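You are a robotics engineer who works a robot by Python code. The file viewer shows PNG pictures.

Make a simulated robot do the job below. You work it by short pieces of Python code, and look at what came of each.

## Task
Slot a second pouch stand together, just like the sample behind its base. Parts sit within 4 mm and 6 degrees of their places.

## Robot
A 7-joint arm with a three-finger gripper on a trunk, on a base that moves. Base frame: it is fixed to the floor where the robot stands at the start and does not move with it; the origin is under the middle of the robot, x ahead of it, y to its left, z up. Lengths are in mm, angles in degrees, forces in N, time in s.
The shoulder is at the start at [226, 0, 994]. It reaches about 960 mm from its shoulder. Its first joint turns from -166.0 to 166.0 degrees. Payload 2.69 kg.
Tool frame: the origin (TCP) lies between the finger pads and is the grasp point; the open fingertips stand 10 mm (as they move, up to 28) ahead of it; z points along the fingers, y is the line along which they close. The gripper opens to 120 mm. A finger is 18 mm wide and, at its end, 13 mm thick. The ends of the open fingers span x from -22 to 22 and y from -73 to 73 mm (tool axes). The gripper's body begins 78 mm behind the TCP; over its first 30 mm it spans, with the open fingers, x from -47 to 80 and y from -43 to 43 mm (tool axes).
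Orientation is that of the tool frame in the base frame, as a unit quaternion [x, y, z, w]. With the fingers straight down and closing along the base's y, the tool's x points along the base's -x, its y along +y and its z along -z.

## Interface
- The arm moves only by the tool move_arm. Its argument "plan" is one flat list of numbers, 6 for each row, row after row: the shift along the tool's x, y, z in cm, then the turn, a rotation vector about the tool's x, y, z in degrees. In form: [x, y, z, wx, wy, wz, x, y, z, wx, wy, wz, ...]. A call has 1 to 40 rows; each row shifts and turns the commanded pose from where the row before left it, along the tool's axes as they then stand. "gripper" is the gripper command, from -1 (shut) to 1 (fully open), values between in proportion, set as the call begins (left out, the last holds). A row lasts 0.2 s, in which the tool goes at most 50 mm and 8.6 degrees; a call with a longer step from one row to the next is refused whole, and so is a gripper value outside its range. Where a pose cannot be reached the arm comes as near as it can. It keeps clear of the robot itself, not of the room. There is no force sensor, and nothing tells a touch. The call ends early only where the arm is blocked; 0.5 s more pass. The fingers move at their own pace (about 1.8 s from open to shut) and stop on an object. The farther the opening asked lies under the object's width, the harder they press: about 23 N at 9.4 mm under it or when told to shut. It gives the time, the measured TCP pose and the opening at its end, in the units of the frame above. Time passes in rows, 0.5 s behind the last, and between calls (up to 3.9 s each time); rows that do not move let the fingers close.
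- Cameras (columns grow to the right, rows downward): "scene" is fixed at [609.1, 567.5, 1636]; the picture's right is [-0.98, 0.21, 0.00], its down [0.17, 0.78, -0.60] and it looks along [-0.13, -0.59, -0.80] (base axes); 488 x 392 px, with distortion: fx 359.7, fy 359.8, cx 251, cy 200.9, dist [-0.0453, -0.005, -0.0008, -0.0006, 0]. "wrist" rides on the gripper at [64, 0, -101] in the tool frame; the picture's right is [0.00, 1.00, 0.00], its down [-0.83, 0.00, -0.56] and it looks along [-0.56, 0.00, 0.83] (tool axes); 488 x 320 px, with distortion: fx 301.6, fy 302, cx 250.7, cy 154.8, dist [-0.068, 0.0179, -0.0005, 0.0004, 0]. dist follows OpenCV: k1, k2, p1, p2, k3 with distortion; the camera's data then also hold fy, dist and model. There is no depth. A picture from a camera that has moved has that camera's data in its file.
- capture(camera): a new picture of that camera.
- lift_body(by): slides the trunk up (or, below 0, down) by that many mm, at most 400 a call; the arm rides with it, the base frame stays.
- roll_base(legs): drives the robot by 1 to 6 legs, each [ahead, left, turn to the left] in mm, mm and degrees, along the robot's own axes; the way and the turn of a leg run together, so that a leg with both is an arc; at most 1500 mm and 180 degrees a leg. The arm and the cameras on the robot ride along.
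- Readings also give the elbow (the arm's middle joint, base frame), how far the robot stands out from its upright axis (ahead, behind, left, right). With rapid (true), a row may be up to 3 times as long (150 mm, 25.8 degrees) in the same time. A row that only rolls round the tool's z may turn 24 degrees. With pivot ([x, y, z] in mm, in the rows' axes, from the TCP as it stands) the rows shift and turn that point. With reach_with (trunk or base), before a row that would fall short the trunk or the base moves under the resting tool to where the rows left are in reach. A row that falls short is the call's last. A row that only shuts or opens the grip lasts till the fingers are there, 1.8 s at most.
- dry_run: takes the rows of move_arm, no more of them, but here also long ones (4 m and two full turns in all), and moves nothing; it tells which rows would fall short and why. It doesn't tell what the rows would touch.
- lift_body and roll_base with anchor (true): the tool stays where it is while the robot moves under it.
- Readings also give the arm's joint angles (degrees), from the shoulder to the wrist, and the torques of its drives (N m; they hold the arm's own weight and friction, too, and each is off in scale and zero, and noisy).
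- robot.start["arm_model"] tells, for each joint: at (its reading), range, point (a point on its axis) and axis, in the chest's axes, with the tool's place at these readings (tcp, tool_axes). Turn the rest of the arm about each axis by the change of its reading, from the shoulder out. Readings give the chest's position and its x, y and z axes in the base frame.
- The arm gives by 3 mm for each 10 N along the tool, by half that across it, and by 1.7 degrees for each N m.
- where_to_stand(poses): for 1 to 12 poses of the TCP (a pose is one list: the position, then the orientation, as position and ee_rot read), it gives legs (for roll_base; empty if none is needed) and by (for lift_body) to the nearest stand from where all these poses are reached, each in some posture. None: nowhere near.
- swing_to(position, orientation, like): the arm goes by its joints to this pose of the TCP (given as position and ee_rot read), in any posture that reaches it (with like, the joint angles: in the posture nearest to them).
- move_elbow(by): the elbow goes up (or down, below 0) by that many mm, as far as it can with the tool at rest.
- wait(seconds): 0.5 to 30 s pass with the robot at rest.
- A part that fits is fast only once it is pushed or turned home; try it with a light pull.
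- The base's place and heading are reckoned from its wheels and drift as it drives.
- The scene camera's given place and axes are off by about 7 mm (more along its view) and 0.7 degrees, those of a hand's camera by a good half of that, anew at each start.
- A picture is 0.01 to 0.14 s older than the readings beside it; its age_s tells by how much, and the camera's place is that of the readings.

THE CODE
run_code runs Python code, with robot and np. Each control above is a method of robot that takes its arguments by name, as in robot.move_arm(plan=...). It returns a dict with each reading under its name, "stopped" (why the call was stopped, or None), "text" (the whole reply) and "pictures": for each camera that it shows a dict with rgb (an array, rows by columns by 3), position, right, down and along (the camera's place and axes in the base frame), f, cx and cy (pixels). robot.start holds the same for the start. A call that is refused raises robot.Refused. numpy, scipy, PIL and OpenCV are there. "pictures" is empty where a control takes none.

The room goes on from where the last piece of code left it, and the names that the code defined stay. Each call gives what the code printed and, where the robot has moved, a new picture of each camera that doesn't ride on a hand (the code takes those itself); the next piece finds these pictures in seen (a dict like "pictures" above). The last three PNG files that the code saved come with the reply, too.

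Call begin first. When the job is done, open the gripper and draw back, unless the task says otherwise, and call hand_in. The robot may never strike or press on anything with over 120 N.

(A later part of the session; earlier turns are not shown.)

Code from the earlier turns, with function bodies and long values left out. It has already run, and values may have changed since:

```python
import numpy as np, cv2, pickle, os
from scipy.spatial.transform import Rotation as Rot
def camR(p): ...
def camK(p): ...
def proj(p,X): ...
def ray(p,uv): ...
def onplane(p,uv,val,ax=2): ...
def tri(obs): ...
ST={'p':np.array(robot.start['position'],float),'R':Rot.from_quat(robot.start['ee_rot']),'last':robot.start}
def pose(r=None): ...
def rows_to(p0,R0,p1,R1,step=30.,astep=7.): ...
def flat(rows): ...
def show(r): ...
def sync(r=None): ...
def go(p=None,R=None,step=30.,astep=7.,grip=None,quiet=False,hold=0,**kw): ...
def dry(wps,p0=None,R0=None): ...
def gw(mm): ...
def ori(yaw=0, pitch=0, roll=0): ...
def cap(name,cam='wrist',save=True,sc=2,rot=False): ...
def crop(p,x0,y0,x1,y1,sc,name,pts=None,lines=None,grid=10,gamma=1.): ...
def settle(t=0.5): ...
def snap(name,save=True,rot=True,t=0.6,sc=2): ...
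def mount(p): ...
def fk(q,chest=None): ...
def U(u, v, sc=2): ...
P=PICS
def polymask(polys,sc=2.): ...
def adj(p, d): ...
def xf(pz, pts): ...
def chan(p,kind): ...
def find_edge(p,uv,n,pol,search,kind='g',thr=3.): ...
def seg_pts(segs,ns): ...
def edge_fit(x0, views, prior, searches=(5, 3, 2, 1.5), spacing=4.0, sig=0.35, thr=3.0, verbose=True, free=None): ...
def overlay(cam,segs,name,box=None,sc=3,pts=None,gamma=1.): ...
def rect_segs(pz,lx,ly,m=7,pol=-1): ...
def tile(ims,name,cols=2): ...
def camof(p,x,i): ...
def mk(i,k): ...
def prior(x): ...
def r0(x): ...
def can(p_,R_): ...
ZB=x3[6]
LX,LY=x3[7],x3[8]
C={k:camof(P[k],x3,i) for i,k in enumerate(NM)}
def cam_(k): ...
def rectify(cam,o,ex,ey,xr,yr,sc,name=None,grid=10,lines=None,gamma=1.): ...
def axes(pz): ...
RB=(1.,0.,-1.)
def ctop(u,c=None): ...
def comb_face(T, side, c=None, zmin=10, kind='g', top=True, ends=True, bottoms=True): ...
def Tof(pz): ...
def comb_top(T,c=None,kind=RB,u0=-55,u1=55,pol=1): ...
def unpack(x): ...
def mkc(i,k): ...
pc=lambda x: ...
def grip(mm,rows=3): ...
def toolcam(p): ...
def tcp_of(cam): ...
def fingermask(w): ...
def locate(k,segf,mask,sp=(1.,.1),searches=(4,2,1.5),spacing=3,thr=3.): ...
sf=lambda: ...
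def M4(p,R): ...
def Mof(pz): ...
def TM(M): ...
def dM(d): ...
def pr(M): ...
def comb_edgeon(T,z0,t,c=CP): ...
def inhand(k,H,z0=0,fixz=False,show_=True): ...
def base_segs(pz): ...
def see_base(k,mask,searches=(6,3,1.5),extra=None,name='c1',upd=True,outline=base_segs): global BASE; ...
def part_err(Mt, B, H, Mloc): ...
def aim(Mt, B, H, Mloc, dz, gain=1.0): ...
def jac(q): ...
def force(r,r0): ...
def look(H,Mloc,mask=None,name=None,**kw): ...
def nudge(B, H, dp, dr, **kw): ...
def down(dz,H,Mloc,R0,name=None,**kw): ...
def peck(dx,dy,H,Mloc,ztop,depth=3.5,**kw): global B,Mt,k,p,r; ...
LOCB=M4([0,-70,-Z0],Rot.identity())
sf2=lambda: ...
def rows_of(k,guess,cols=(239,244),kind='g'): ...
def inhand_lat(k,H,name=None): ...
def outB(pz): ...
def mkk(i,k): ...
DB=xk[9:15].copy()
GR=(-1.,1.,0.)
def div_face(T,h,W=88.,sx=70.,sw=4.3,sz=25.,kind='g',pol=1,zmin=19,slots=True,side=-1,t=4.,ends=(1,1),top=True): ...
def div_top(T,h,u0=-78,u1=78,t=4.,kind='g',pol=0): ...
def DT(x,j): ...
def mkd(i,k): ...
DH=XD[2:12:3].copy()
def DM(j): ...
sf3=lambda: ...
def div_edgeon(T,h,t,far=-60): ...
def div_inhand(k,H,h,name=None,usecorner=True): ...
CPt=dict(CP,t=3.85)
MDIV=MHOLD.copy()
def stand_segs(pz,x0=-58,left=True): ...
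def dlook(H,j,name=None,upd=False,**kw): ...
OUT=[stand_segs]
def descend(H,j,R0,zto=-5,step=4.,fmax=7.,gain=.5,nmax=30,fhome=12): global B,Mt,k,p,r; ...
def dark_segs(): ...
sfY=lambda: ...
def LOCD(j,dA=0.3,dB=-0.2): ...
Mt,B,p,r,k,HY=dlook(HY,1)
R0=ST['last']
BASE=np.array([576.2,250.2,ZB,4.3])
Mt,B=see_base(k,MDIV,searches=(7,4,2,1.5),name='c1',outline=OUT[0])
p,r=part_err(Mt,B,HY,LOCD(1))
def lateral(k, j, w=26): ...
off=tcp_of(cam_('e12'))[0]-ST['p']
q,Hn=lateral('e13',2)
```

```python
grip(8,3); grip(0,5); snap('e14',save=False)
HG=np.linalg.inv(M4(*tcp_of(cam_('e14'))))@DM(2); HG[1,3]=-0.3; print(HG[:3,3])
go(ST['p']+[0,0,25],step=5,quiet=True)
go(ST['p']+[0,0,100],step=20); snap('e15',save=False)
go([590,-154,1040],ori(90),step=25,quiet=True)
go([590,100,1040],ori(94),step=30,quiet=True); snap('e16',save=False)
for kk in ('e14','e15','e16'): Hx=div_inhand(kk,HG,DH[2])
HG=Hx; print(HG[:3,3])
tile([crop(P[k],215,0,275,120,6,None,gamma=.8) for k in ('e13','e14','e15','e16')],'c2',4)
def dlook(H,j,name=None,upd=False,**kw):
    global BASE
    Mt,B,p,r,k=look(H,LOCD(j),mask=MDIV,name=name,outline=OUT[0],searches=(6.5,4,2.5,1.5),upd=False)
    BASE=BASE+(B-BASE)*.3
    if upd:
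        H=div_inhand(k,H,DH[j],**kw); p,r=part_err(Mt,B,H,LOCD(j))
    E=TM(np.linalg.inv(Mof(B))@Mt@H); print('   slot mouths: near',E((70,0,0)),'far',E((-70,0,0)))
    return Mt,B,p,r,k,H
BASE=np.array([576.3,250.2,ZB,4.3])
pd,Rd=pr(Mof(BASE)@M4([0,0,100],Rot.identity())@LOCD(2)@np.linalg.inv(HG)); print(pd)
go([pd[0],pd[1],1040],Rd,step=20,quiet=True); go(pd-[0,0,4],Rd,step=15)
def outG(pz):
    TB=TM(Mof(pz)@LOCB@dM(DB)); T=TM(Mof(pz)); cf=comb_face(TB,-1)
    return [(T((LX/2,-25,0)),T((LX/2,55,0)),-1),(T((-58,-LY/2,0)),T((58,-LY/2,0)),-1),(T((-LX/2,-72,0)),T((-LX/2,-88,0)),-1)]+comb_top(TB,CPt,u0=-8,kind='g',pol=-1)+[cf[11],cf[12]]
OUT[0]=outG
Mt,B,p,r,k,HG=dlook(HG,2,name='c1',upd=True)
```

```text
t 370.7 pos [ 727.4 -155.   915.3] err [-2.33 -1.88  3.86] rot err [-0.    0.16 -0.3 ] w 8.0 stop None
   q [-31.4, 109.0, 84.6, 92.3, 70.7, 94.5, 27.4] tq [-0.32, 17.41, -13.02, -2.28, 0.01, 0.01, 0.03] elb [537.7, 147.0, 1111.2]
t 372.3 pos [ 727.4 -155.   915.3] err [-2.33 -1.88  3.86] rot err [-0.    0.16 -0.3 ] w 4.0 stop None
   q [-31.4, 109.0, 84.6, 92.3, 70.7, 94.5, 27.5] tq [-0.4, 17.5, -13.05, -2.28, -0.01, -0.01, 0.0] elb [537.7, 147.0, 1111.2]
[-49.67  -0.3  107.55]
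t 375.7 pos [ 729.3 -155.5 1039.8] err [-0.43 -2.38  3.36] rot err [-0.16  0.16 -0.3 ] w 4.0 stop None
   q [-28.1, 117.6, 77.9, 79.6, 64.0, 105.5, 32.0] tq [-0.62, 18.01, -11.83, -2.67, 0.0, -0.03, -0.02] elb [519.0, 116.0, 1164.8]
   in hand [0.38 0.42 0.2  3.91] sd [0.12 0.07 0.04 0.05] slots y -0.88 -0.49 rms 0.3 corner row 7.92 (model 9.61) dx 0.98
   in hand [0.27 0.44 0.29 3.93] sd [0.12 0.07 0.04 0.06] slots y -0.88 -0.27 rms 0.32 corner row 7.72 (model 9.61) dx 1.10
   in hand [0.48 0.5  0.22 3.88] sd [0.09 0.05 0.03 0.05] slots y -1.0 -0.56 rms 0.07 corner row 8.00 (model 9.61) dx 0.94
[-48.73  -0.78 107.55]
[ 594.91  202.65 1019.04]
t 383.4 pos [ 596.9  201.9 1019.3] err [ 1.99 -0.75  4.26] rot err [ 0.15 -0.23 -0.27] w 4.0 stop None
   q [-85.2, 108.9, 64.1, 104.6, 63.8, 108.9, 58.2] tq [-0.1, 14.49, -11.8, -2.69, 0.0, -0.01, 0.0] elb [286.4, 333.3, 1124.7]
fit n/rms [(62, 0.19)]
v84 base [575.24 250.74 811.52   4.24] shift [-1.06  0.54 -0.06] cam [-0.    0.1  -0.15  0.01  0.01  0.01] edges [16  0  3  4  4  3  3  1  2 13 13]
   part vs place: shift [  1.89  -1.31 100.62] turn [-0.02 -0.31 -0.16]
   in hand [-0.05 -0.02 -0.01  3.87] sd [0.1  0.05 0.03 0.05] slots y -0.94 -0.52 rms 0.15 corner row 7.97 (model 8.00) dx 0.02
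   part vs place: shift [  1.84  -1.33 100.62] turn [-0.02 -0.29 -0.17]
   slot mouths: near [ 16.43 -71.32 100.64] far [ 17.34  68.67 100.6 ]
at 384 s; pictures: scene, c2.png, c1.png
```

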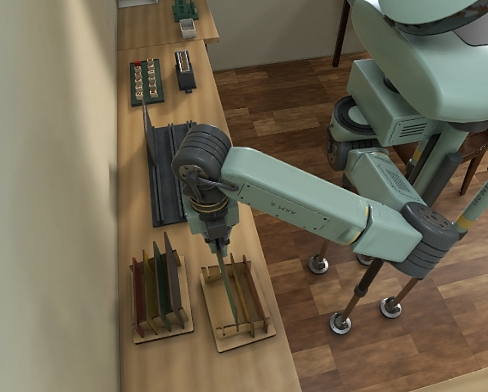

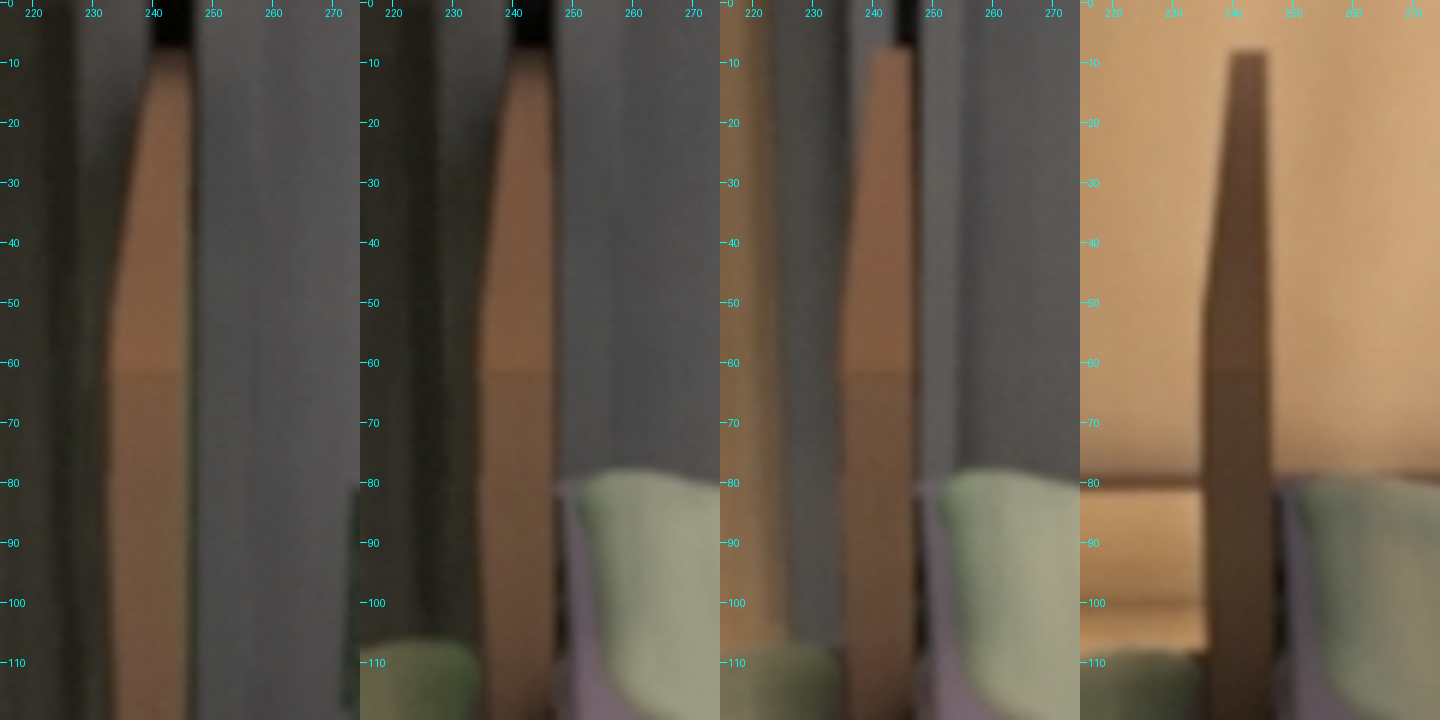

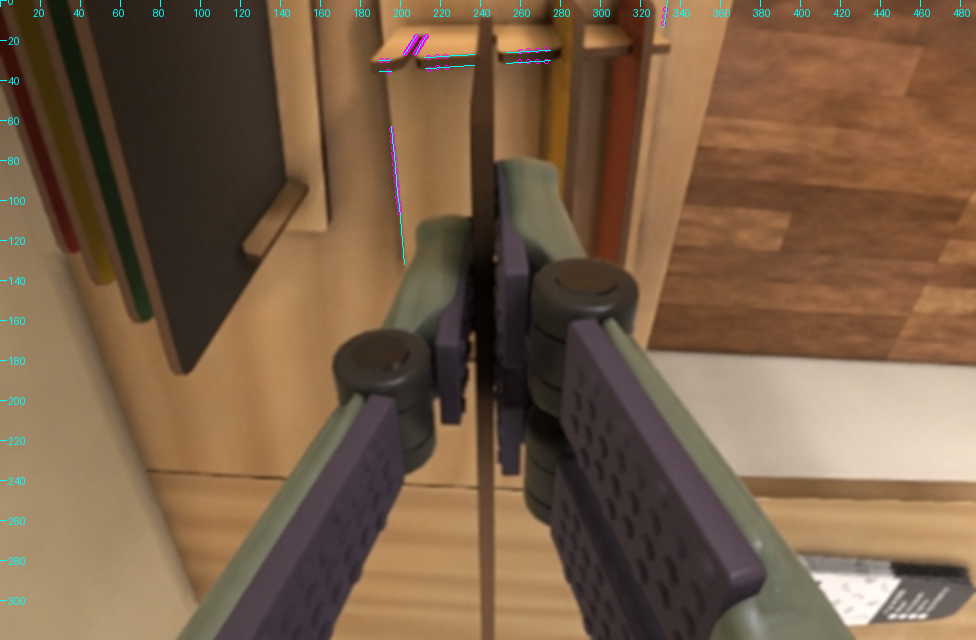

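```python
def descend(H,j,R0,zto=-6,step=5.,fmax=7.,gain=.35,nmax=30,fhome=12):
    global Mt,B,p,r,k
    import io,contextlib
    for i in range(nmax):
        F=force(ST['last'],R0); free=abs(F[2])<2.5
        dz=min(step,max(p[2]-zto,1.5)) if p[2]>4 else 2.
        g=gain if (free and p[2]>22 and np.abs(p[:2]).max()<2.5 and np.abs(r).max()<1.2) else 0.
        with contextlib.redirect_stdout(io.StringIO()):
            nudge(B,H,[-p[0]*g,-p[1]*g,-dz],-r*g*.4,step=1.5,quiet=True)
            Mt,B,p,r,k,_=dlook(H,j); Hx=div_inhand(k,H,DH[j]); px,rx=part_err(Mt,B,Hx,LOCD(j))
        F=force(ST['last'],R0)
        print(k,'shift',p,'turn',r,'| seen',px[:2],rx,'F',F,'base',B[[0,1,3]],'cmd z %.1f'%ST['p'][2])
        if ST['last']['stopped']: break
        if p[2]>2.5 and F[2]>fmax: print('held up'); break
        if F[2]>fhome: print('home?'); break
        if p[2]<=zto: break
nudge(B,HG,[-p[0],-p[1],79-p[2]],-r*.6,step=8,quiet=True)
Mt,B,p,r,k,HG=dlook(HG,2,upd=True)
nudge(B,HG,[-p[0]*.6,-p[1]*.6,73-p[2]],-r*.3,step=3,quiet=True)
Mt,B,p,r,k,HG=dlook(HG,2)
R0=ST['last']
descend(HG,2,R0)
overlay(C[k],OUT[0](B),'c1',sc=2)
```

```text
fit n/rms [(67, 0.18)]
v85 base [576.24 249.41 811.52   4.13] shift [ 0.25 -0.96 -0.16] cam [ 0.    0.14 -0.2   0.01  0.01  0.01] edges [20  0  3  3  3  4  4  2  2 13 13]
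   part vs place: shift [-0.84  0.07 78.82] turn [ 0.1   0.22 -0.16]
   in hand [ 0.07  0.04 -0.02  3.86] sd [0.1  0.05 0.03 0.05] slots y -0.99 -0.61 rms 0.15 corner row 7.93 (model 7.97) dx 0.02
   part vs place: shift [-0.77  0.05 78.82] turn [ 0.1   0.18 -0.18]
   slot mouths: near [ 13.81 -69.95  78.7 ] far [14.75 70.05 78.95]
fit n/rms [(68, 0.22)]
v86 base [575.64 250.41 811.52   4.11] shift [-0.42  0.33 -0.13] cam [ 0.    0.11 -0.16  0.01  0.02  0.01] edges [20  0  3  3  4  4  4  2  2 13 13]
   part vs place: shift [-0.54  0.3  72.81] turn [ 0.12  0.16 -0.23]
   slot mouths: near [ 13.97 -69.7   72.67] far [15.04 70.3  72.95]
v87 shift [-0.06  0.27 68.29] turn [ 0.07  0.12 -0.19] | seen [-0.06  0.28] [ 0.07  0.13 -0.19] F [-0.03  0.04  0.32] base [576.49 249.69   4.18] cmd z 982.6
v88 shift [-0.68  0.53 63.16] turn [ 0.07  0.13 -0.14] | seen [-0.66  0.54] [ 0.07  0.13 -0.15] F [-0.07  0.02 -0.3 ] base [576.87 249.99   4.18] cmd z 977.6
v89 shift [-0.74 -0.57 60.83] turn [ 0.12  0.34 -0.34] | seen [-0.75 -0.58] [ 0.12  0.36 -0.34] F [-0.05 -0.07 -0.43] base [575.86 251.68   4.29] cmd z 972.6
v90 shift [ 0.44 -0.27 54.46] turn [ 0.12  0.25 -0.31] | seen [ 0.26 -0.28] [ 0.12  0.37 -0.3 ] F [-0.24 -0.01 -0.26] base [575.16 251.8    4.3 ] cmd z 967.7
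v91 shift [ 0.15  0.29 48.8 ] turn [ 0.07  0.22 -0.35] | seen [0.25 0.24] [ 0.06  0.14 -0.33] F [ 0.03  0.12 -0.  ] base [577.34 250.95   4.41] cmd z 962.7
v92 shift [ 1.19  0.33 44.58] turn [ 0.02 -0.16 -0.14] | seen [0.51 0.26] [ 0.02  0.27 -0.16] F [-0.39  0.13  0.26] base [575.99 250.21   4.27] cmd z 957.7
v93 shift [ 1.25  0.44 39.03] turn [-0.17 -0.17 -0.22] | seen [0.5  0.38] [-0.17  0.3  -0.29] F [-0.31  0.1  -0.37] base [574.79 249.8    4.33] cmd z 952.7
v94 shift [ 0.02  0.56 34.64] turn [-0.08 -0.33 -0.11] | seen [0.34 0.48] [-0.08 -0.56 -0.09] F [0.16 0.09 0.05] base [577.1  249.99   4.15] cmd z 947.7
v95 shift [ 0.1   0.28 28.6 ] turn [-0.05 -0.23 -0.09] | seen [0.33 0.18] [-0.05 -0.41 -0.05] F [-0.04  0.16 -0.52] base [576.37 250.7    4.21] cmd z 942.7
v96 shift [-0.4  -0.02 23.82] turn [0.13 0.18 0.09] | seen [-0.01 -0.12] [ 0.12 -0.12  0.13] F [0.75 0.13 0.05] base [576.92 249.61   4.08] cmd z 937.6
v97 shift [-0.4  -1.04 18.16] turn [ 0.05  0.28 -0.31] | seen [ 0.07 -1.14] [ 0.05 -0.06 -0.28] F [ 0.3   0.08 -0.54] base [575.28 252.34   4.44] cmd z 932.7
v98 shift [-0.47 -1.03 14.52] turn [-0.02  0.14 -0.15] | seen [-0.01 -1.13] [-0.02 -0.17 -0.15] F [ 0.07  0.03 -0.42] base [576.86 251.2    4.14] cmd z 927.7
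v99 shift [ 0.02 -1.43  8.84] turn [-0.12  0.28 -0.29] | seen [ 0.39 -1.53] [-0.12  0.03 -0.26] F [ 0.   -0.87 -0.14] base [575.   251.16   4.46] cmd z 922.7
v100 shift [-0.32 -1.44  4.8 ] turn [-0.01  0.16 -0.34] | seen [ 0.13 -1.58] [-0.02 -0.14 -0.33] F [ 0.98 -0.43  0.42] base [575.78 252.15   4.38] cmd z 917.7
v101 shift [-0.37 -1.63  0.83] turn [ 0.06  0.1  -0.2 ] | seen [-0.08 -1.81] [ 0.05 -0.1  -0.19] F [ 0.23 -0.42  3.15] base [576.14 251.43   4.28] cmd z 912.7
v102 shift [-0.3  -1.56  0.87] turn [ 0.07  0.03 -0.19] | seen [-0.07 -1.68] [ 0.07 -0.12 -0.19] F [ 0.25 -0.03  9.08] base [576.11 251.33   4.29] cmd z 910.7
v103 shift [-0.12 -1.22  0.72] turn [ 0.16  0.06 -0.2 ] | seen [-0.03 -1.33] [ 0.16  0.   -0.19] F [ 0.22 -0.1  14.88] base [575.09 251.37   4.36] cmd z 908.7
home?
at 413 s; pictures: scene, c1.png
```

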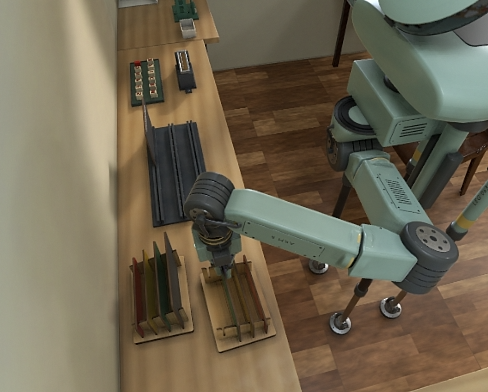

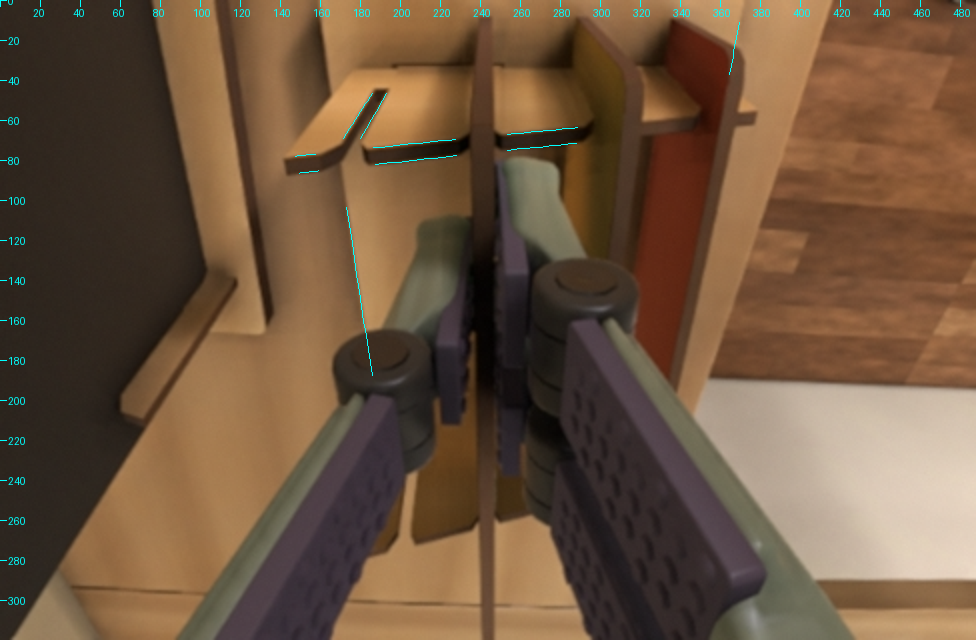

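```python
go(ST['p']+[0,0,4.5],step=2,quiet=True)
grip(20,4)
go(ST['p']+[0,0,40],step=8,quiet=True); go(ST['p']+[0,-50,60],step=20); snap('f4',rot=True)
go([610,0,1030],ori(90),quiet=True); grip(26,3)
go([640,-340,1030],ori(90),step=35,quiet=True)
go([731,-352,1010],ori(90.3),step=25); snap('e17',save=False)
q,Hn=lateral('e17',3); off=tcp_of(cam_('e17'))[0]-ST['p']
dry([([729,-353,946],ori(90)),([729,-353,1000],ori(90)),([630,-300,1070],ori(90)),([640,0,1070],ori(94)),([625,200,1070],ori(94)),([625,200,950],ori(94))])
```

```text
t 414.9 pos [594.8 201.7 917.6] err [ 1.12 -1.55  4.44] rot err [ 0.21  0.21 -0.63] w 20.1 stop None
   q [-87.7, 102.9, 73.4, 113.9, 71.0, 100.1, 56.7] tq [-0.32, 14.47, -12.32, -2.08, 0.0, 0.02, 0.04] elb [275.1, 345.6, 1082.8]
t 417.8 pos [ 593.7  153.4 1019.3] err [0.02 0.15 6.14] rot err [ 0.21  0.21 -0.63] w 20.1 stop None
   q [-82.9, 111.7, 64.2, 108.6, 59.9, 106.1, 51.3] tq [0.04, 13.02, -10.96, -2.95, 0.02, -0.04, -0.01] elb [297.4, 322.6, 1140.3]
t 421.0 pos [ 608.5   -1.8 1035.4] err [-1.5 -1.8  5.4] rot err [ 0.32  0.16 -0.16] w 25.9 stop None
   q [-64.2, 117.4, 63.7, 109.4, 54.7, 102.7, 34.5] tq [-0.28, 12.18, -10.79, -3.73, -0.01, 0.01, 0.02] elb [388.2, 270.4, 1172.7]
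t 424.8 pos [ 727.  -353.  1013.9] err [-4.  -1.   3.9] rot err [ 0.24  0.24 -0.46] w 25.9 stop None
   q [4.0, 115.0, 88.1, 57.1, 69.4, 105.1, 25.9] tq [-0.7, 21.19, -9.96, -1.87, 0.04, -0.04, -0.01] elb [548.0, -58.3, 1143.8]
e17 top edge in tool frame [-5.41 -1.4  67.93] fit [-0.41  0.1 ] n 51 TCP [ 727.54 -352.59 1015.43]
every row is in reach
at 425 s; pictures: scene, f4.png
```

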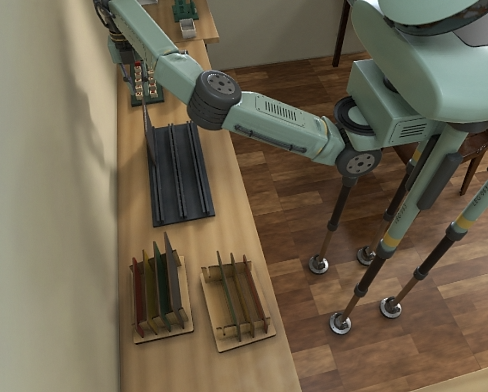

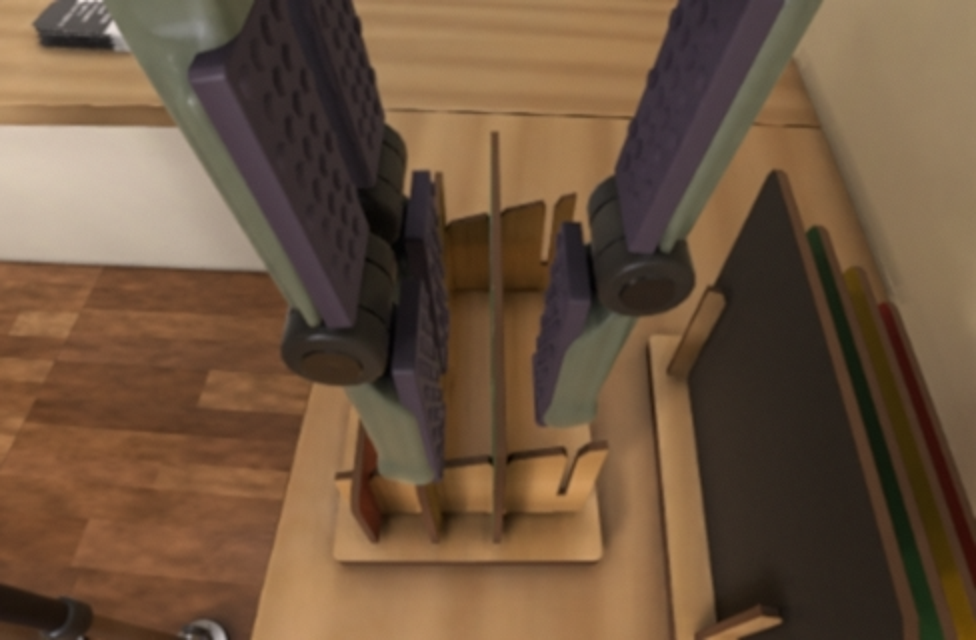

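```python
go([ST['p'][0]-q[1]-.3,-353.8-off[1],985-off[2]],step=12,quiet=True); snap('e18',save=False)
q,Hn=lateral('e18',3); off=tcp_of(cam_('e18'))[0]-ST['p']
go([ST['p'][0]-(q[1]+.3)*.7,-353.8-off[1],945-off[2]],step=8); snap('e19',rot=False)
q,Hn=lateral('e19',3)
```

```text
e18 top edge in tool frame [-7.04 -0.89 37.23] fit [-0.61  0.04] n 51 TCP [ 727.92 -354.25  984.72]
t 428.3 pos [ 728.6 -354.5  945.1] err [-3.92 -1.73  5.25] rot err [ 0.32  0.16 -0.46] w 25.9 stop None
   q [0.8, 110.2, 89.9, 65.5, 71.6, 98.5, 22.5] tq [-0.04, 21.1, -11.44, -2.19, 0.03, -0.02, 0.02] elb [563.5, -41.9, 1118.2]
e19 top edge in tool frame [-8.76  0.13 -3.01] fit [-0.31  0.09] n 40 TCP [ 729.16 -355.87  944.47]
at 429 s; pictures: scene, e19.png
```

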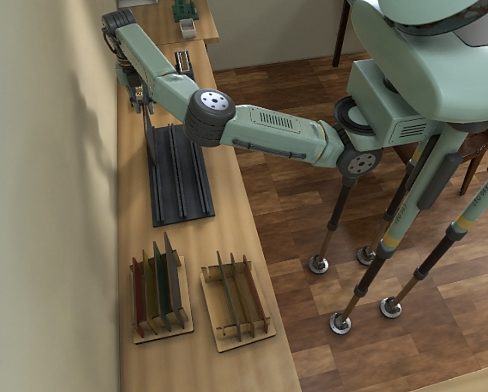

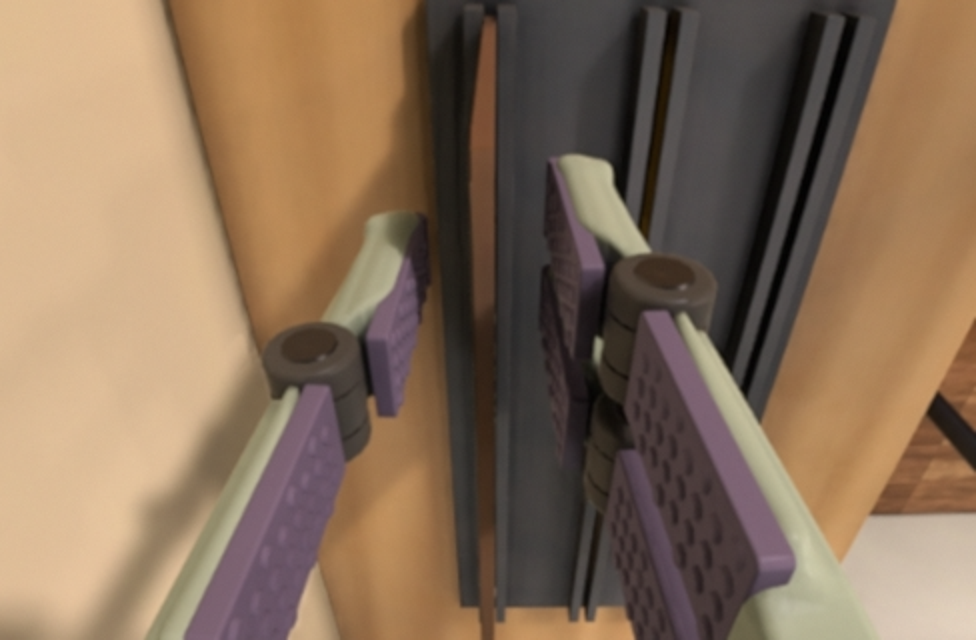

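```python
grip(8,3); grip(0,5); snap('e20',save=False)
HD=np.linalg.inv(M4(*tcp_of(cam_('e20'))))@DM(3); HD[1,3]=-0.3; print(HD[:3,3])
go(ST['p']+[0,0,25],step=5,quiet=True)
go(ST['p']+[0,0,35],step=15); snap('e21',save=False)
go([630,-300,1065],ori(90),step=20,quiet=True)
go([635,-40,1065],ori(94),step=25); snap('e22',save=False)
for kk in ('e20','e21','e22'): Hx=div_inhand(kk,HD,DH[3])
HD=Hx; print(HD[:3,3])
tile([crop(P[k],215,0,275,120,6,None,gamma=.8) for k in ('e19','e20','e21','e22')],'c2',4)
BASE=np.array([576.0,250.8,ZB,4.3])
pd,Rd=pr(Mof(BASE)@M4([0,0,100],Rot.identity())@LOCD(3)@np.linalg.inv(HD)); print(pd)
if can([pd[0],pd[1],1063],Rd):
    go([pd[0],pd[1],1063],Rd,step=20); go(pd-[0,0,4],Rd,step=10)
    snap('f5',rot=False)
```

```text
t 430.1 pos [ 728.5 -354.6  945.3] err [-4.02 -1.83  5.45] rot err [ 0.32  0.16 -0.46] w 7.9 stop None
   q [0.8, 110.2, 89.9, 65.5, 71.6, 98.5, 22.5] tq [-0.26, 21.16, -11.44, -2.12, 0.02, -0.01, 0.03] elb [563.5, -41.9, 1118.2]
t 431.7 pos [ 728.5 -354.6  945.2] err [-4.02 -1.83  5.35] rot err [ 0.16  0.16 -0.46] w 4.2 stop None
   q [0.8, 110.2, 89.9, 65.5, 71.6, 98.5, 22.5] tq [-0.28, 21.38, -11.44, -2.13, 0.0, -0.02, 0.01] elb [563.5, -41.9, 1118.2]
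[-53.34  -0.3  137.13]
t 434.7 pos [ 728.5 -355.1 1005.5] err [-4.02 -2.33  5.65] rot err [ 0.16  0.16 -0.46] w 4.2 stop None
   q [3.7, 114.2, 88.2, 57.9, 69.9, 104.1, 25.6] tq [-0.41, 22.12, -10.15, -1.95, 0.07, 0.05, -0.02] elb [549.1, -56.0, 1143.0]
t 439.9 pos [ 636.   -41.2 1071.5] err [ 1.  -1.2  6.5] rot err [ 0.16  0.17 -0.68] w 4.2 stop None
   q [-50.7, 113.1, 59.9, 100.0, 59.4, 112.8, 24.8] tq [0.01, 14.76, -11.0, -3.23, 0.06, 0.09, 0.02] elb [452.9, 229.5, 1151.7]
   in hand [-0.48  0.    0.1   4.18] sd [0.11 0.04 0.05 0.05] slots y -0.1 0.47 rms 0.3 corner row 7.71 (model 9.29) dx 1.04
   in hand [-0.48 -0.03  0.02  4.04] sd [0.1  0.04 0.04 0.06] slots y -0.02 0.37 rms 0.3 corner row 7.12 (model 9.29) dx 1.44
   in hand [-0.34  0.01  0.21  4.02] sd [0.18 0.08 0.04 0.06] slots y -0.38 0.46 rms 0.44 corner row 11.07 (model 9.29) dx -1.19
[-54.52   0.04 137.13]
[ 624.61  199.37 1048.49]
t 443.3 pos [ 626.6  199.2 1069. ] err [ 1.99 -0.17  6.  ] rot err [ 0.15 -0.02 -0.43] w 4.2 stop None
   q [-77.9, 111.6, 61.8, 93.6, 64.5, 114.6, 60.0] tq [0.12, 16.26, -11.34, -2.32, 0.09, -0.04, -0.01] elb [324.8, 315.6, 1142.3]
t 444.0 pos [ 625.6  198.9 1051.4] err [ 0.99 -0.47  6.91] rot err [ 0.15 -0.02 -0.51] w 4.2 stop None
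   q [-80.3, 113.3, 65.5, 96.3, 62.9, 109.7, 61.0] tq [-0.4, 14.76, -12.11, -2.91, 0.04, 0.02, 0.01] elb [311.1, 317.3, 1148.8]
at 445 s; pictures: scene, c2.png, f5.png
```

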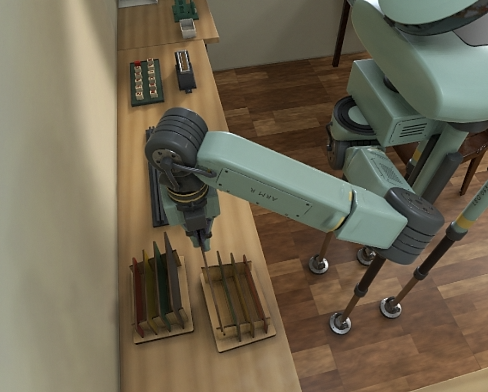

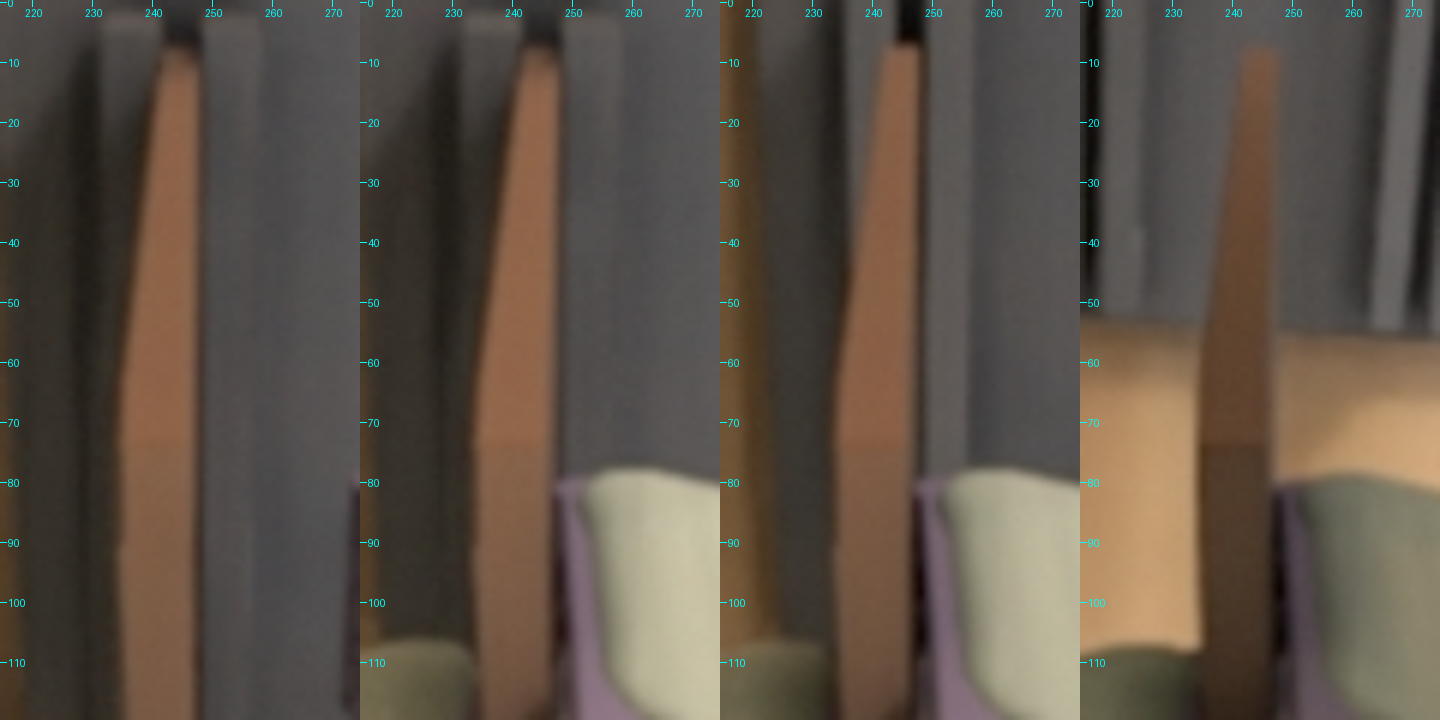

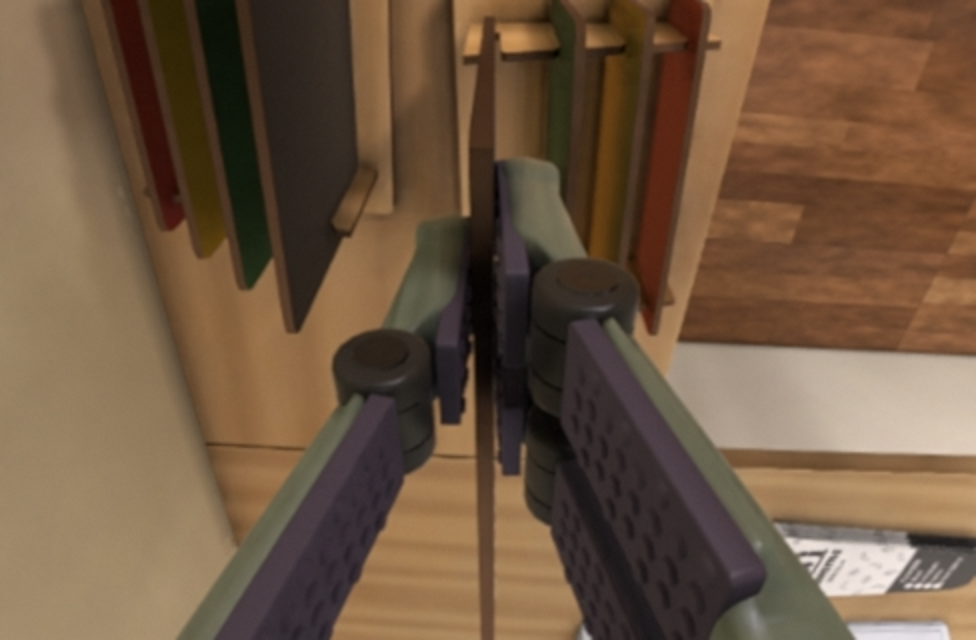

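```python
HD=np.linalg.inv(M4(*tcp_of(cam_('e20'))))@DM(3); HD[1,3]=-0.3
HD=HD@dM([1.,0,0,0,0,0]); HD=div_inhand('f5',HD,DH[3]); print(HD[:3,3])
MDIV=fingermask(4).copy(); MDIV[:,233:251]=1
def outD(pz):
    TB=TM(Mof(pz)@LOCB@dM(DB)); T=TM(Mof(pz))
    s=[(T((LX/2,-15,0)),T((LX/2,45,0)),-1),(T((LX/2,-88,0)),T((LX/2,-74,0)),-1),(T((-58,-LY/2,0)),T((58,-LY/2,0)),-1)]+comb_top(TB,CPt,u0=24,kind='g',pol=-1)
    s+=[(T((15-2,-78,DH[2])),T((15-2,20,DH[2])),0,GR),(T((15+2,-78,DH[2])),T((15+2,20,DH[2])),0,GR)][1:]
    s+=[(T((-45-2,-60,DH[0])),T((-45-2,60,DH[0])),0,'g')]
    return s
OUT[0]=outD
Mt,B,p,r,k,HD=dlook(HD,3,name=None,upd=True)
overlay(C[k],outD(B),'c1',box=(180,0,400,200),sc=6)
```

```text
in hand [-0.29  0.08  0.03  4.04] sd [0.1  0.04 0.03 0.05] slots y -0.21 0.18 rms 0.17 corner row 7.73 (model 7.78) dx 0.03
[-52.31  -0.01 137.13]
fit n/rms [(77, 0.2)]
v104 base [574.72 248.81 811.52   3.81] shift [-1.28 -1.99 -0.49] cam [-0.01  0.18 -0.25 -0.01  0.02  0.02] edges [14  2  0  5  5  0  0 12 39]
   part vs place: shift [  2.54  -1.59 102.65] turn [ 0.17 -0.1  -0.18]
   in hand [ 0.01  0.01 -0.    4.03] sd [0.1  0.04 0.03 0.05] slots y -0.22 0.17 rms 0.2 corner row 7.71 (model 7.73) dx 0.01
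   part vs place: shift [  2.55  -1.61 102.65] turn [ 0.17 -0.1  -0.19]
   slot mouths: near [ 47.12 -71.6  102.43] far [ 48.08  68.39 102.86]
at 445 s; pictures: scene, c1.png
```

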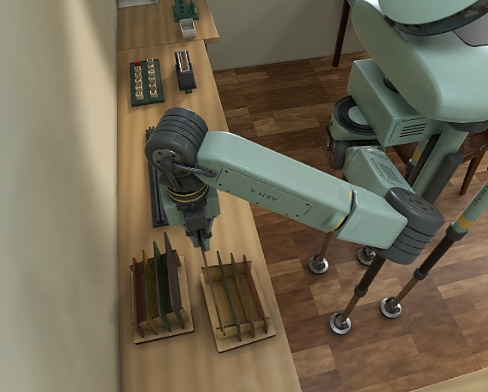

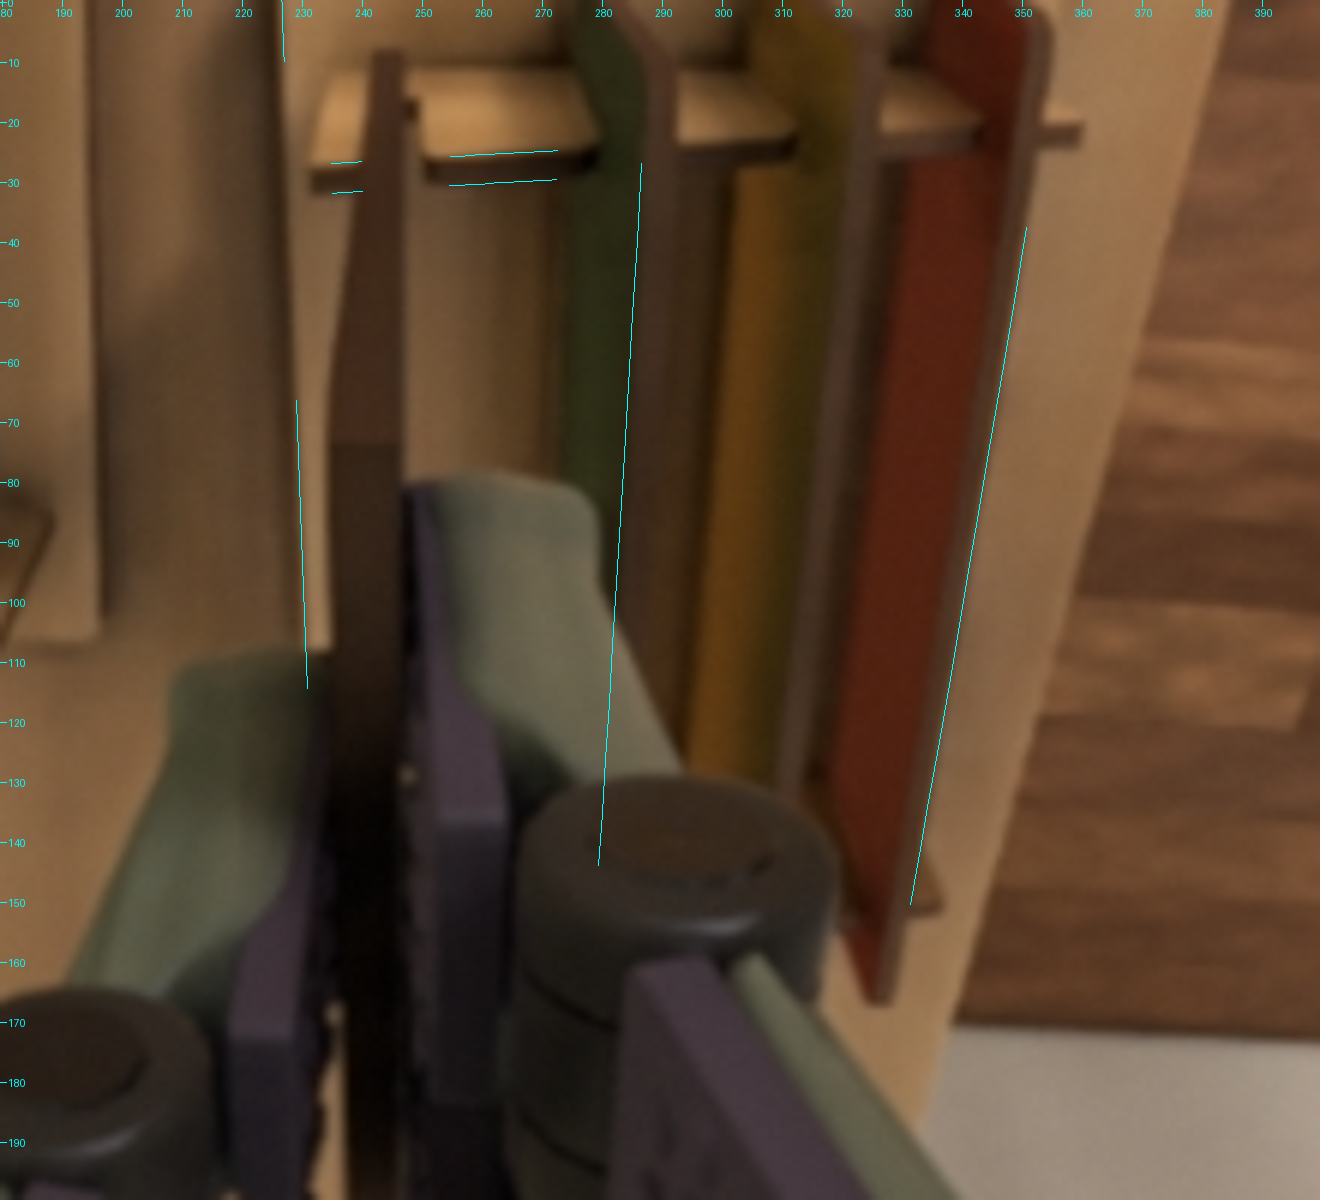

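```python
def LOCD(j,dA=0.,dB=0.): return M4([-45+30*j+(dA+dB)/2,0,0],Rot.from_euler('z',-90-np.degrees((dA-dB)/140),degrees=True))
BASE=np.array([575.3,249.8,ZB,3.9]); p,r=part_err(Mt,B,HD,LOCD(3))
nudge(B,HD,[-p[0],-p[1],89-p[2]],-r*.6,step=8,quiet=True)
Mt,B,p,r,k,HD=dlook(HD,3,upd=True)
nudge(B,HD,[-p[0]*.6,-p[1]*.6,83-p[2]],-r*.3,step=3,quiet=True)
Mt,B,p,r,k,HD=dlook(HD,3)
R0=ST['last']
descend(HD,3,R0)
overlay(C[k],OUT[0](B),'c1',sc=2)
```

```text
part vs place: shift [  2.6   -1.61 102.65] turn [ 0.17 -0.1  -0.39]
fit n/rms [(75, 0.2)]
v105 base [575.98 250.15 811.52   3.77] shift [ 0.68  0.35 -0.13] cam [ 0.   -0.02  0.02  0.    0.02  0.01] edges [12  1  0  5  5  1  1 10 40]
   part vs place: shift [-0.12  0.78 89.42] turn [ 0.08 -0.08 -0.38]
   in hand [-0.03 -0.01 -0.01  4.07] sd [0.1  0.04 0.03 0.05] slots y -0.18 0.2 rms 0.22 corner row 7.70 (model 7.71) dx 0.01
   part vs place: shift [-0.15  0.77 89.42] turn [ 0.08 -0.07 -0.39]
   slot mouths: near [ 44.38 -69.23  89.32] far [45.32 70.77 89.52]
fit n/rms [(74, 0.19)]
v106 base [575.87 251.8  811.52   3.76] shift [ 0.37  1.9  -0.1 ] cam [ 0.   -0.04  0.05  0.    0.02  0.01] edges [11  2  0  5  5  1  1  9 40]
   part vs place: shift [-0.65  0.09 82.93] turn [ 0.11 -0.08  0.1 ]
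   slot mouths: near [ 44.48 -69.91  82.8 ] far [44.23 70.09 83.06]
v107 shift [ 0.37 -0.23 78.12] turn [ 0.03 -0.11  0.15] | seen [ 0.34 -0.19] [ 0.03 -0.1   0.14] F [ 0.03 -0.05 -0.05] base [576.09 251.17   3.76] cmd z 1019.6
v108 shift [ 0.54 -0.57 73.23] turn [ 0.15 -0.02  0.04] | seen [ 0.54 -0.57] [ 0.15 -0.03  0.02] F [-0.03  0.01 -0.4 ] base [574.12 250.41   4.02] cmd z 1014.6
v109 shift [-0.25  0.6  67.58] turn [-0.04 -0.06  0.16] | seen [-0.19  0.61] [-0.04 -0.09  0.13] F [-0.03  0.02 -0.12] base [575.89 250.33   3.79] cmd z 1009.6
v110 shift [-0.13 -0.63 64.33] turn [ 0.23 -0.09  0.06] | seen [-0.04 -0.62] [ 0.23 -0.13  0.04] F [-0.01  0.13 -0.01] base [575.47 251.9    3.87] cmd z 1004.6
v111 shift [-0.42  0.33 57.86] turn [0.11 0.04 0.06] | seen [0.18 0.26] [ 0.11 -0.23  0.09] F [ 0.02 -0.   -0.42] base [576.21 248.84   3.88] cmd z 999.6
v112 shift [-0.24  0.72 53.62] turn [0.1  0.03 0.05] | seen [0.3  0.68] [ 0.1  -0.22  0.08] F [-0.18  0.01  0.59] base [575.83 250.04   3.83] cmd z 994.6
v113 shift [-0.25 -0.34 48.33] turn [ 0.12 -0.04  0.07] | seen [ 0.32 -0.37] [ 0.12 -0.3   0.09] F [-0.01  0.04 -0.41] base [576.41 249.65   3.89] cmd z 989.6
v114 shift [-0.03 -0.55 44.2 ] turn [ 0.14 -0.04  0.03] | seen [ 0.54 -0.6 ] [ 0.14 -0.3   0.05] F [-0.01  0.04 -0.49] base [575.39 250.96   3.95] cmd z 984.6
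v115 shift [ 0.09 -0.24 39.42] turn [ 0.03 -0.09  0.12] | seen [ 0.64 -0.24] [ 0.03 -0.34  0.14] F [-0.1   0.09 -0.67] base [576.05 249.68   3.86] cmd z 979.7
v116 shift [ 0.15 -0.09 34.26] turn [ 0.09 -0.1   0.08] | seen [ 0.67 -0.15] [ 0.09 -0.34  0.08] F [-0.01  0.07 -0.84] base [576.17 250.37   3.88] cmd z 974.7
v117 shift [ 0.38  0.3  29.67] turn [0.09 0.02 0.  ] | seen [0.59 0.15] [ 0.09 -0.09  0.  ] F [-0.12  0.05 -0.96] base [576.41 249.91   3.94] cmd z 969.7
v118 shift [-0.24  0.49 24.87] turn [0.07 0.04 0.1 ] | seen [0.18 0.3 ] [ 0.07 -0.15  0.09] F [-0.03  0.11 -0.87] base [574.89 251.45   3.82] cmd z 964.7
v119 shift [ 0.45 -0.13 20.03] turn [ 0.16 -0.04 -0.14] | seen [ 0.64 -0.38] [ 0.16 -0.15 -0.2 ] F [-0.31  0.11 -1.08] base [576.68 250.22   4.16] cmd z 959.7
v120 shift [ 0.4  -0.32 15.75] turn [-0.01 -0.04  0.1 ] | seen [ 0.65 -0.55] [-0.01 -0.16  0.04] F [ 0.03  0.14 -0.9 ] base [575.86 249.75   3.87] cmd z 954.7
v121 shift [ 0.44 -0.33 10.23] turn [-0.01 -0.05  0.16] | seen [ 0.75 -0.59] [-0.01 -0.2   0.11] F [ 0.02  0.13 -0.6 ] base [575.82 249.93   3.79] cmd z 949.7
v122 shift [ 0.63 -0.04  6.29] turn [ 0.12 -0.06  0.05] | seen [ 1.27 -0.39] [ 0.12 -0.36 -0.04] F [ 0.02  0.16 -1.27] base [575.99 249.94   3.93] cmd z 944.7
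v123 shift [-0.06  0.28  0.64] turn [ 0.12 -0.02  0.1 ] | seen [ 0.42 -0.07] [ 0.12 -0.25  0.05] F [ 0.04  0.11 -0.17] base [576.11 249.49   3.79] cmd z 939.7
v124 shift [-0.08  0.31  0.56] turn [ 0.13 -0.09  0.08] | seen [ 0.56 -0.05] [ 0.13 -0.4  -0.01] F [-0.04  0.27  5.56] base [576.23 249.5    3.8 ] cmd z 937.7
v125 shift [0.25 0.23 1.12] turn [ 0.15 -0.19  0.11] | seen [ 0.54 -0.14] [ 0.15 -0.33  0.1 ] F [-0.01  0.28 11.04] base [575.28 251.13   3.88] cmd z 935.7
v126 shift [0.3  0.24 1.27] turn [ 0.16 -0.28  0.13] | seen [ 0.73 -0.11] [ 0.16 -0.49  0.11] F [ 0.02  0.35 16.33] base [575.12 251.1    3.86] cmd z 933.7
home?
at 478 s; pictures: scene, c1.png
```

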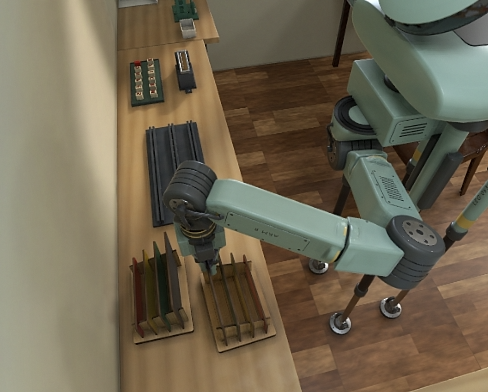

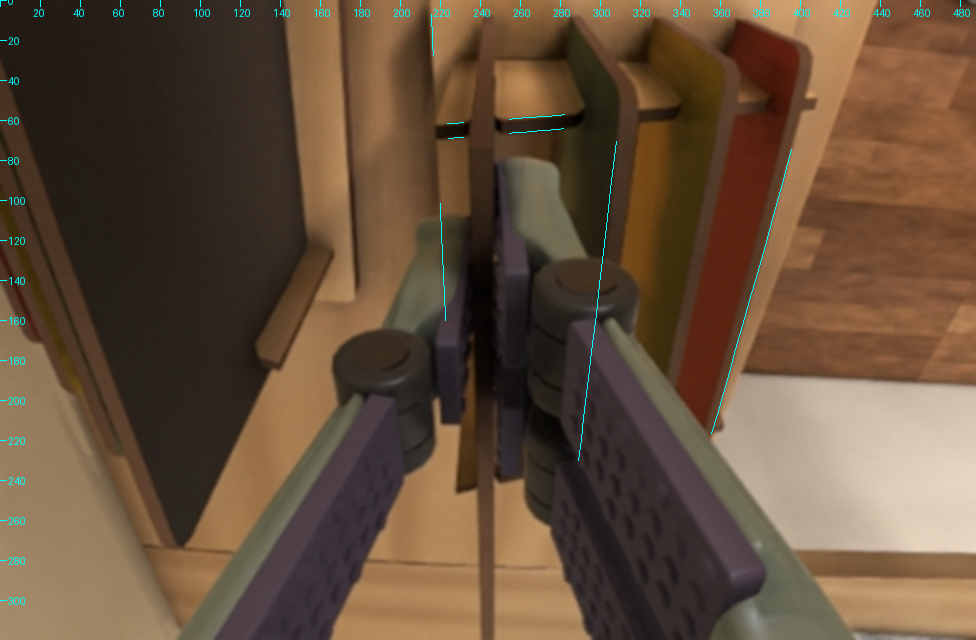

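```python
go(ST['p']+[0,0,4.5],step=2,quiet=True)
grip(20,4)
go(ST['p']+[0,0,40],step=8,quiet=True); go(ST['p']+[0,0,45],step=15,quiet=True)
go([580,100,1025],ori(94),step=25,quiet=True); grip(120,6); snap('z1',save=False)
go([560,60,960],ori(94),step=20,quiet=True); snap('z2')
go([480,150,1010],ori(45),step=25,quiet=True)
go([470,243,1000],ori(4),step=25,quiet=True); snap('z3')
if can([440,240,940],ori(4,-12)): go([440,240,940],ori(4,-12),step=20); snap('z4')
```

```text
t 480.4 pos [624.1 200.1 946.9] err [ 1.34 -1.06  8.7 ] rot err [ 0.05  0.08 -0.15] w 20.3 stop None
   q [-83.1, 105.0, 72.4, 107.1, 69.9, 101.7, 57.8] tq [-0.33, 15.03, -12.51, -2.19, 0.0, -0.02, 0.03] elb [302.8, 337.1, 1101.2]
t 487.4 pos [ 579.5   98.1 1034.9] err [-0.5 -1.9  9.9] rot err [ 0.08 -0.08 -0.19] w 119.6 stop None
   q [-80.4, 114.1, 60.3, 112.3, 55.4, 105.3, 43.0] tq [-0.29, 12.29, -10.56, -3.6, -0.02, 0.02, 0.04] elb [308.8, 313.2, 1154.2]
t 495.3 pos [441.5 240.4 948.5] err [1.5 0.4 8.5] rot err [ 0.2  -0.17 -0.41] w 119.6 stop None
   q [-119.2, 92.9, 55.2, 134.2, 67.5, 100.9, 156.5] tq [-0.28, 12.3, -10.22, -2.97, 0.09, -0.21, 0.06] elb [73.8, 328.6, 1029.3]
at 496 s; pictures: scene, z2.png, z3.png, z4.png
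```

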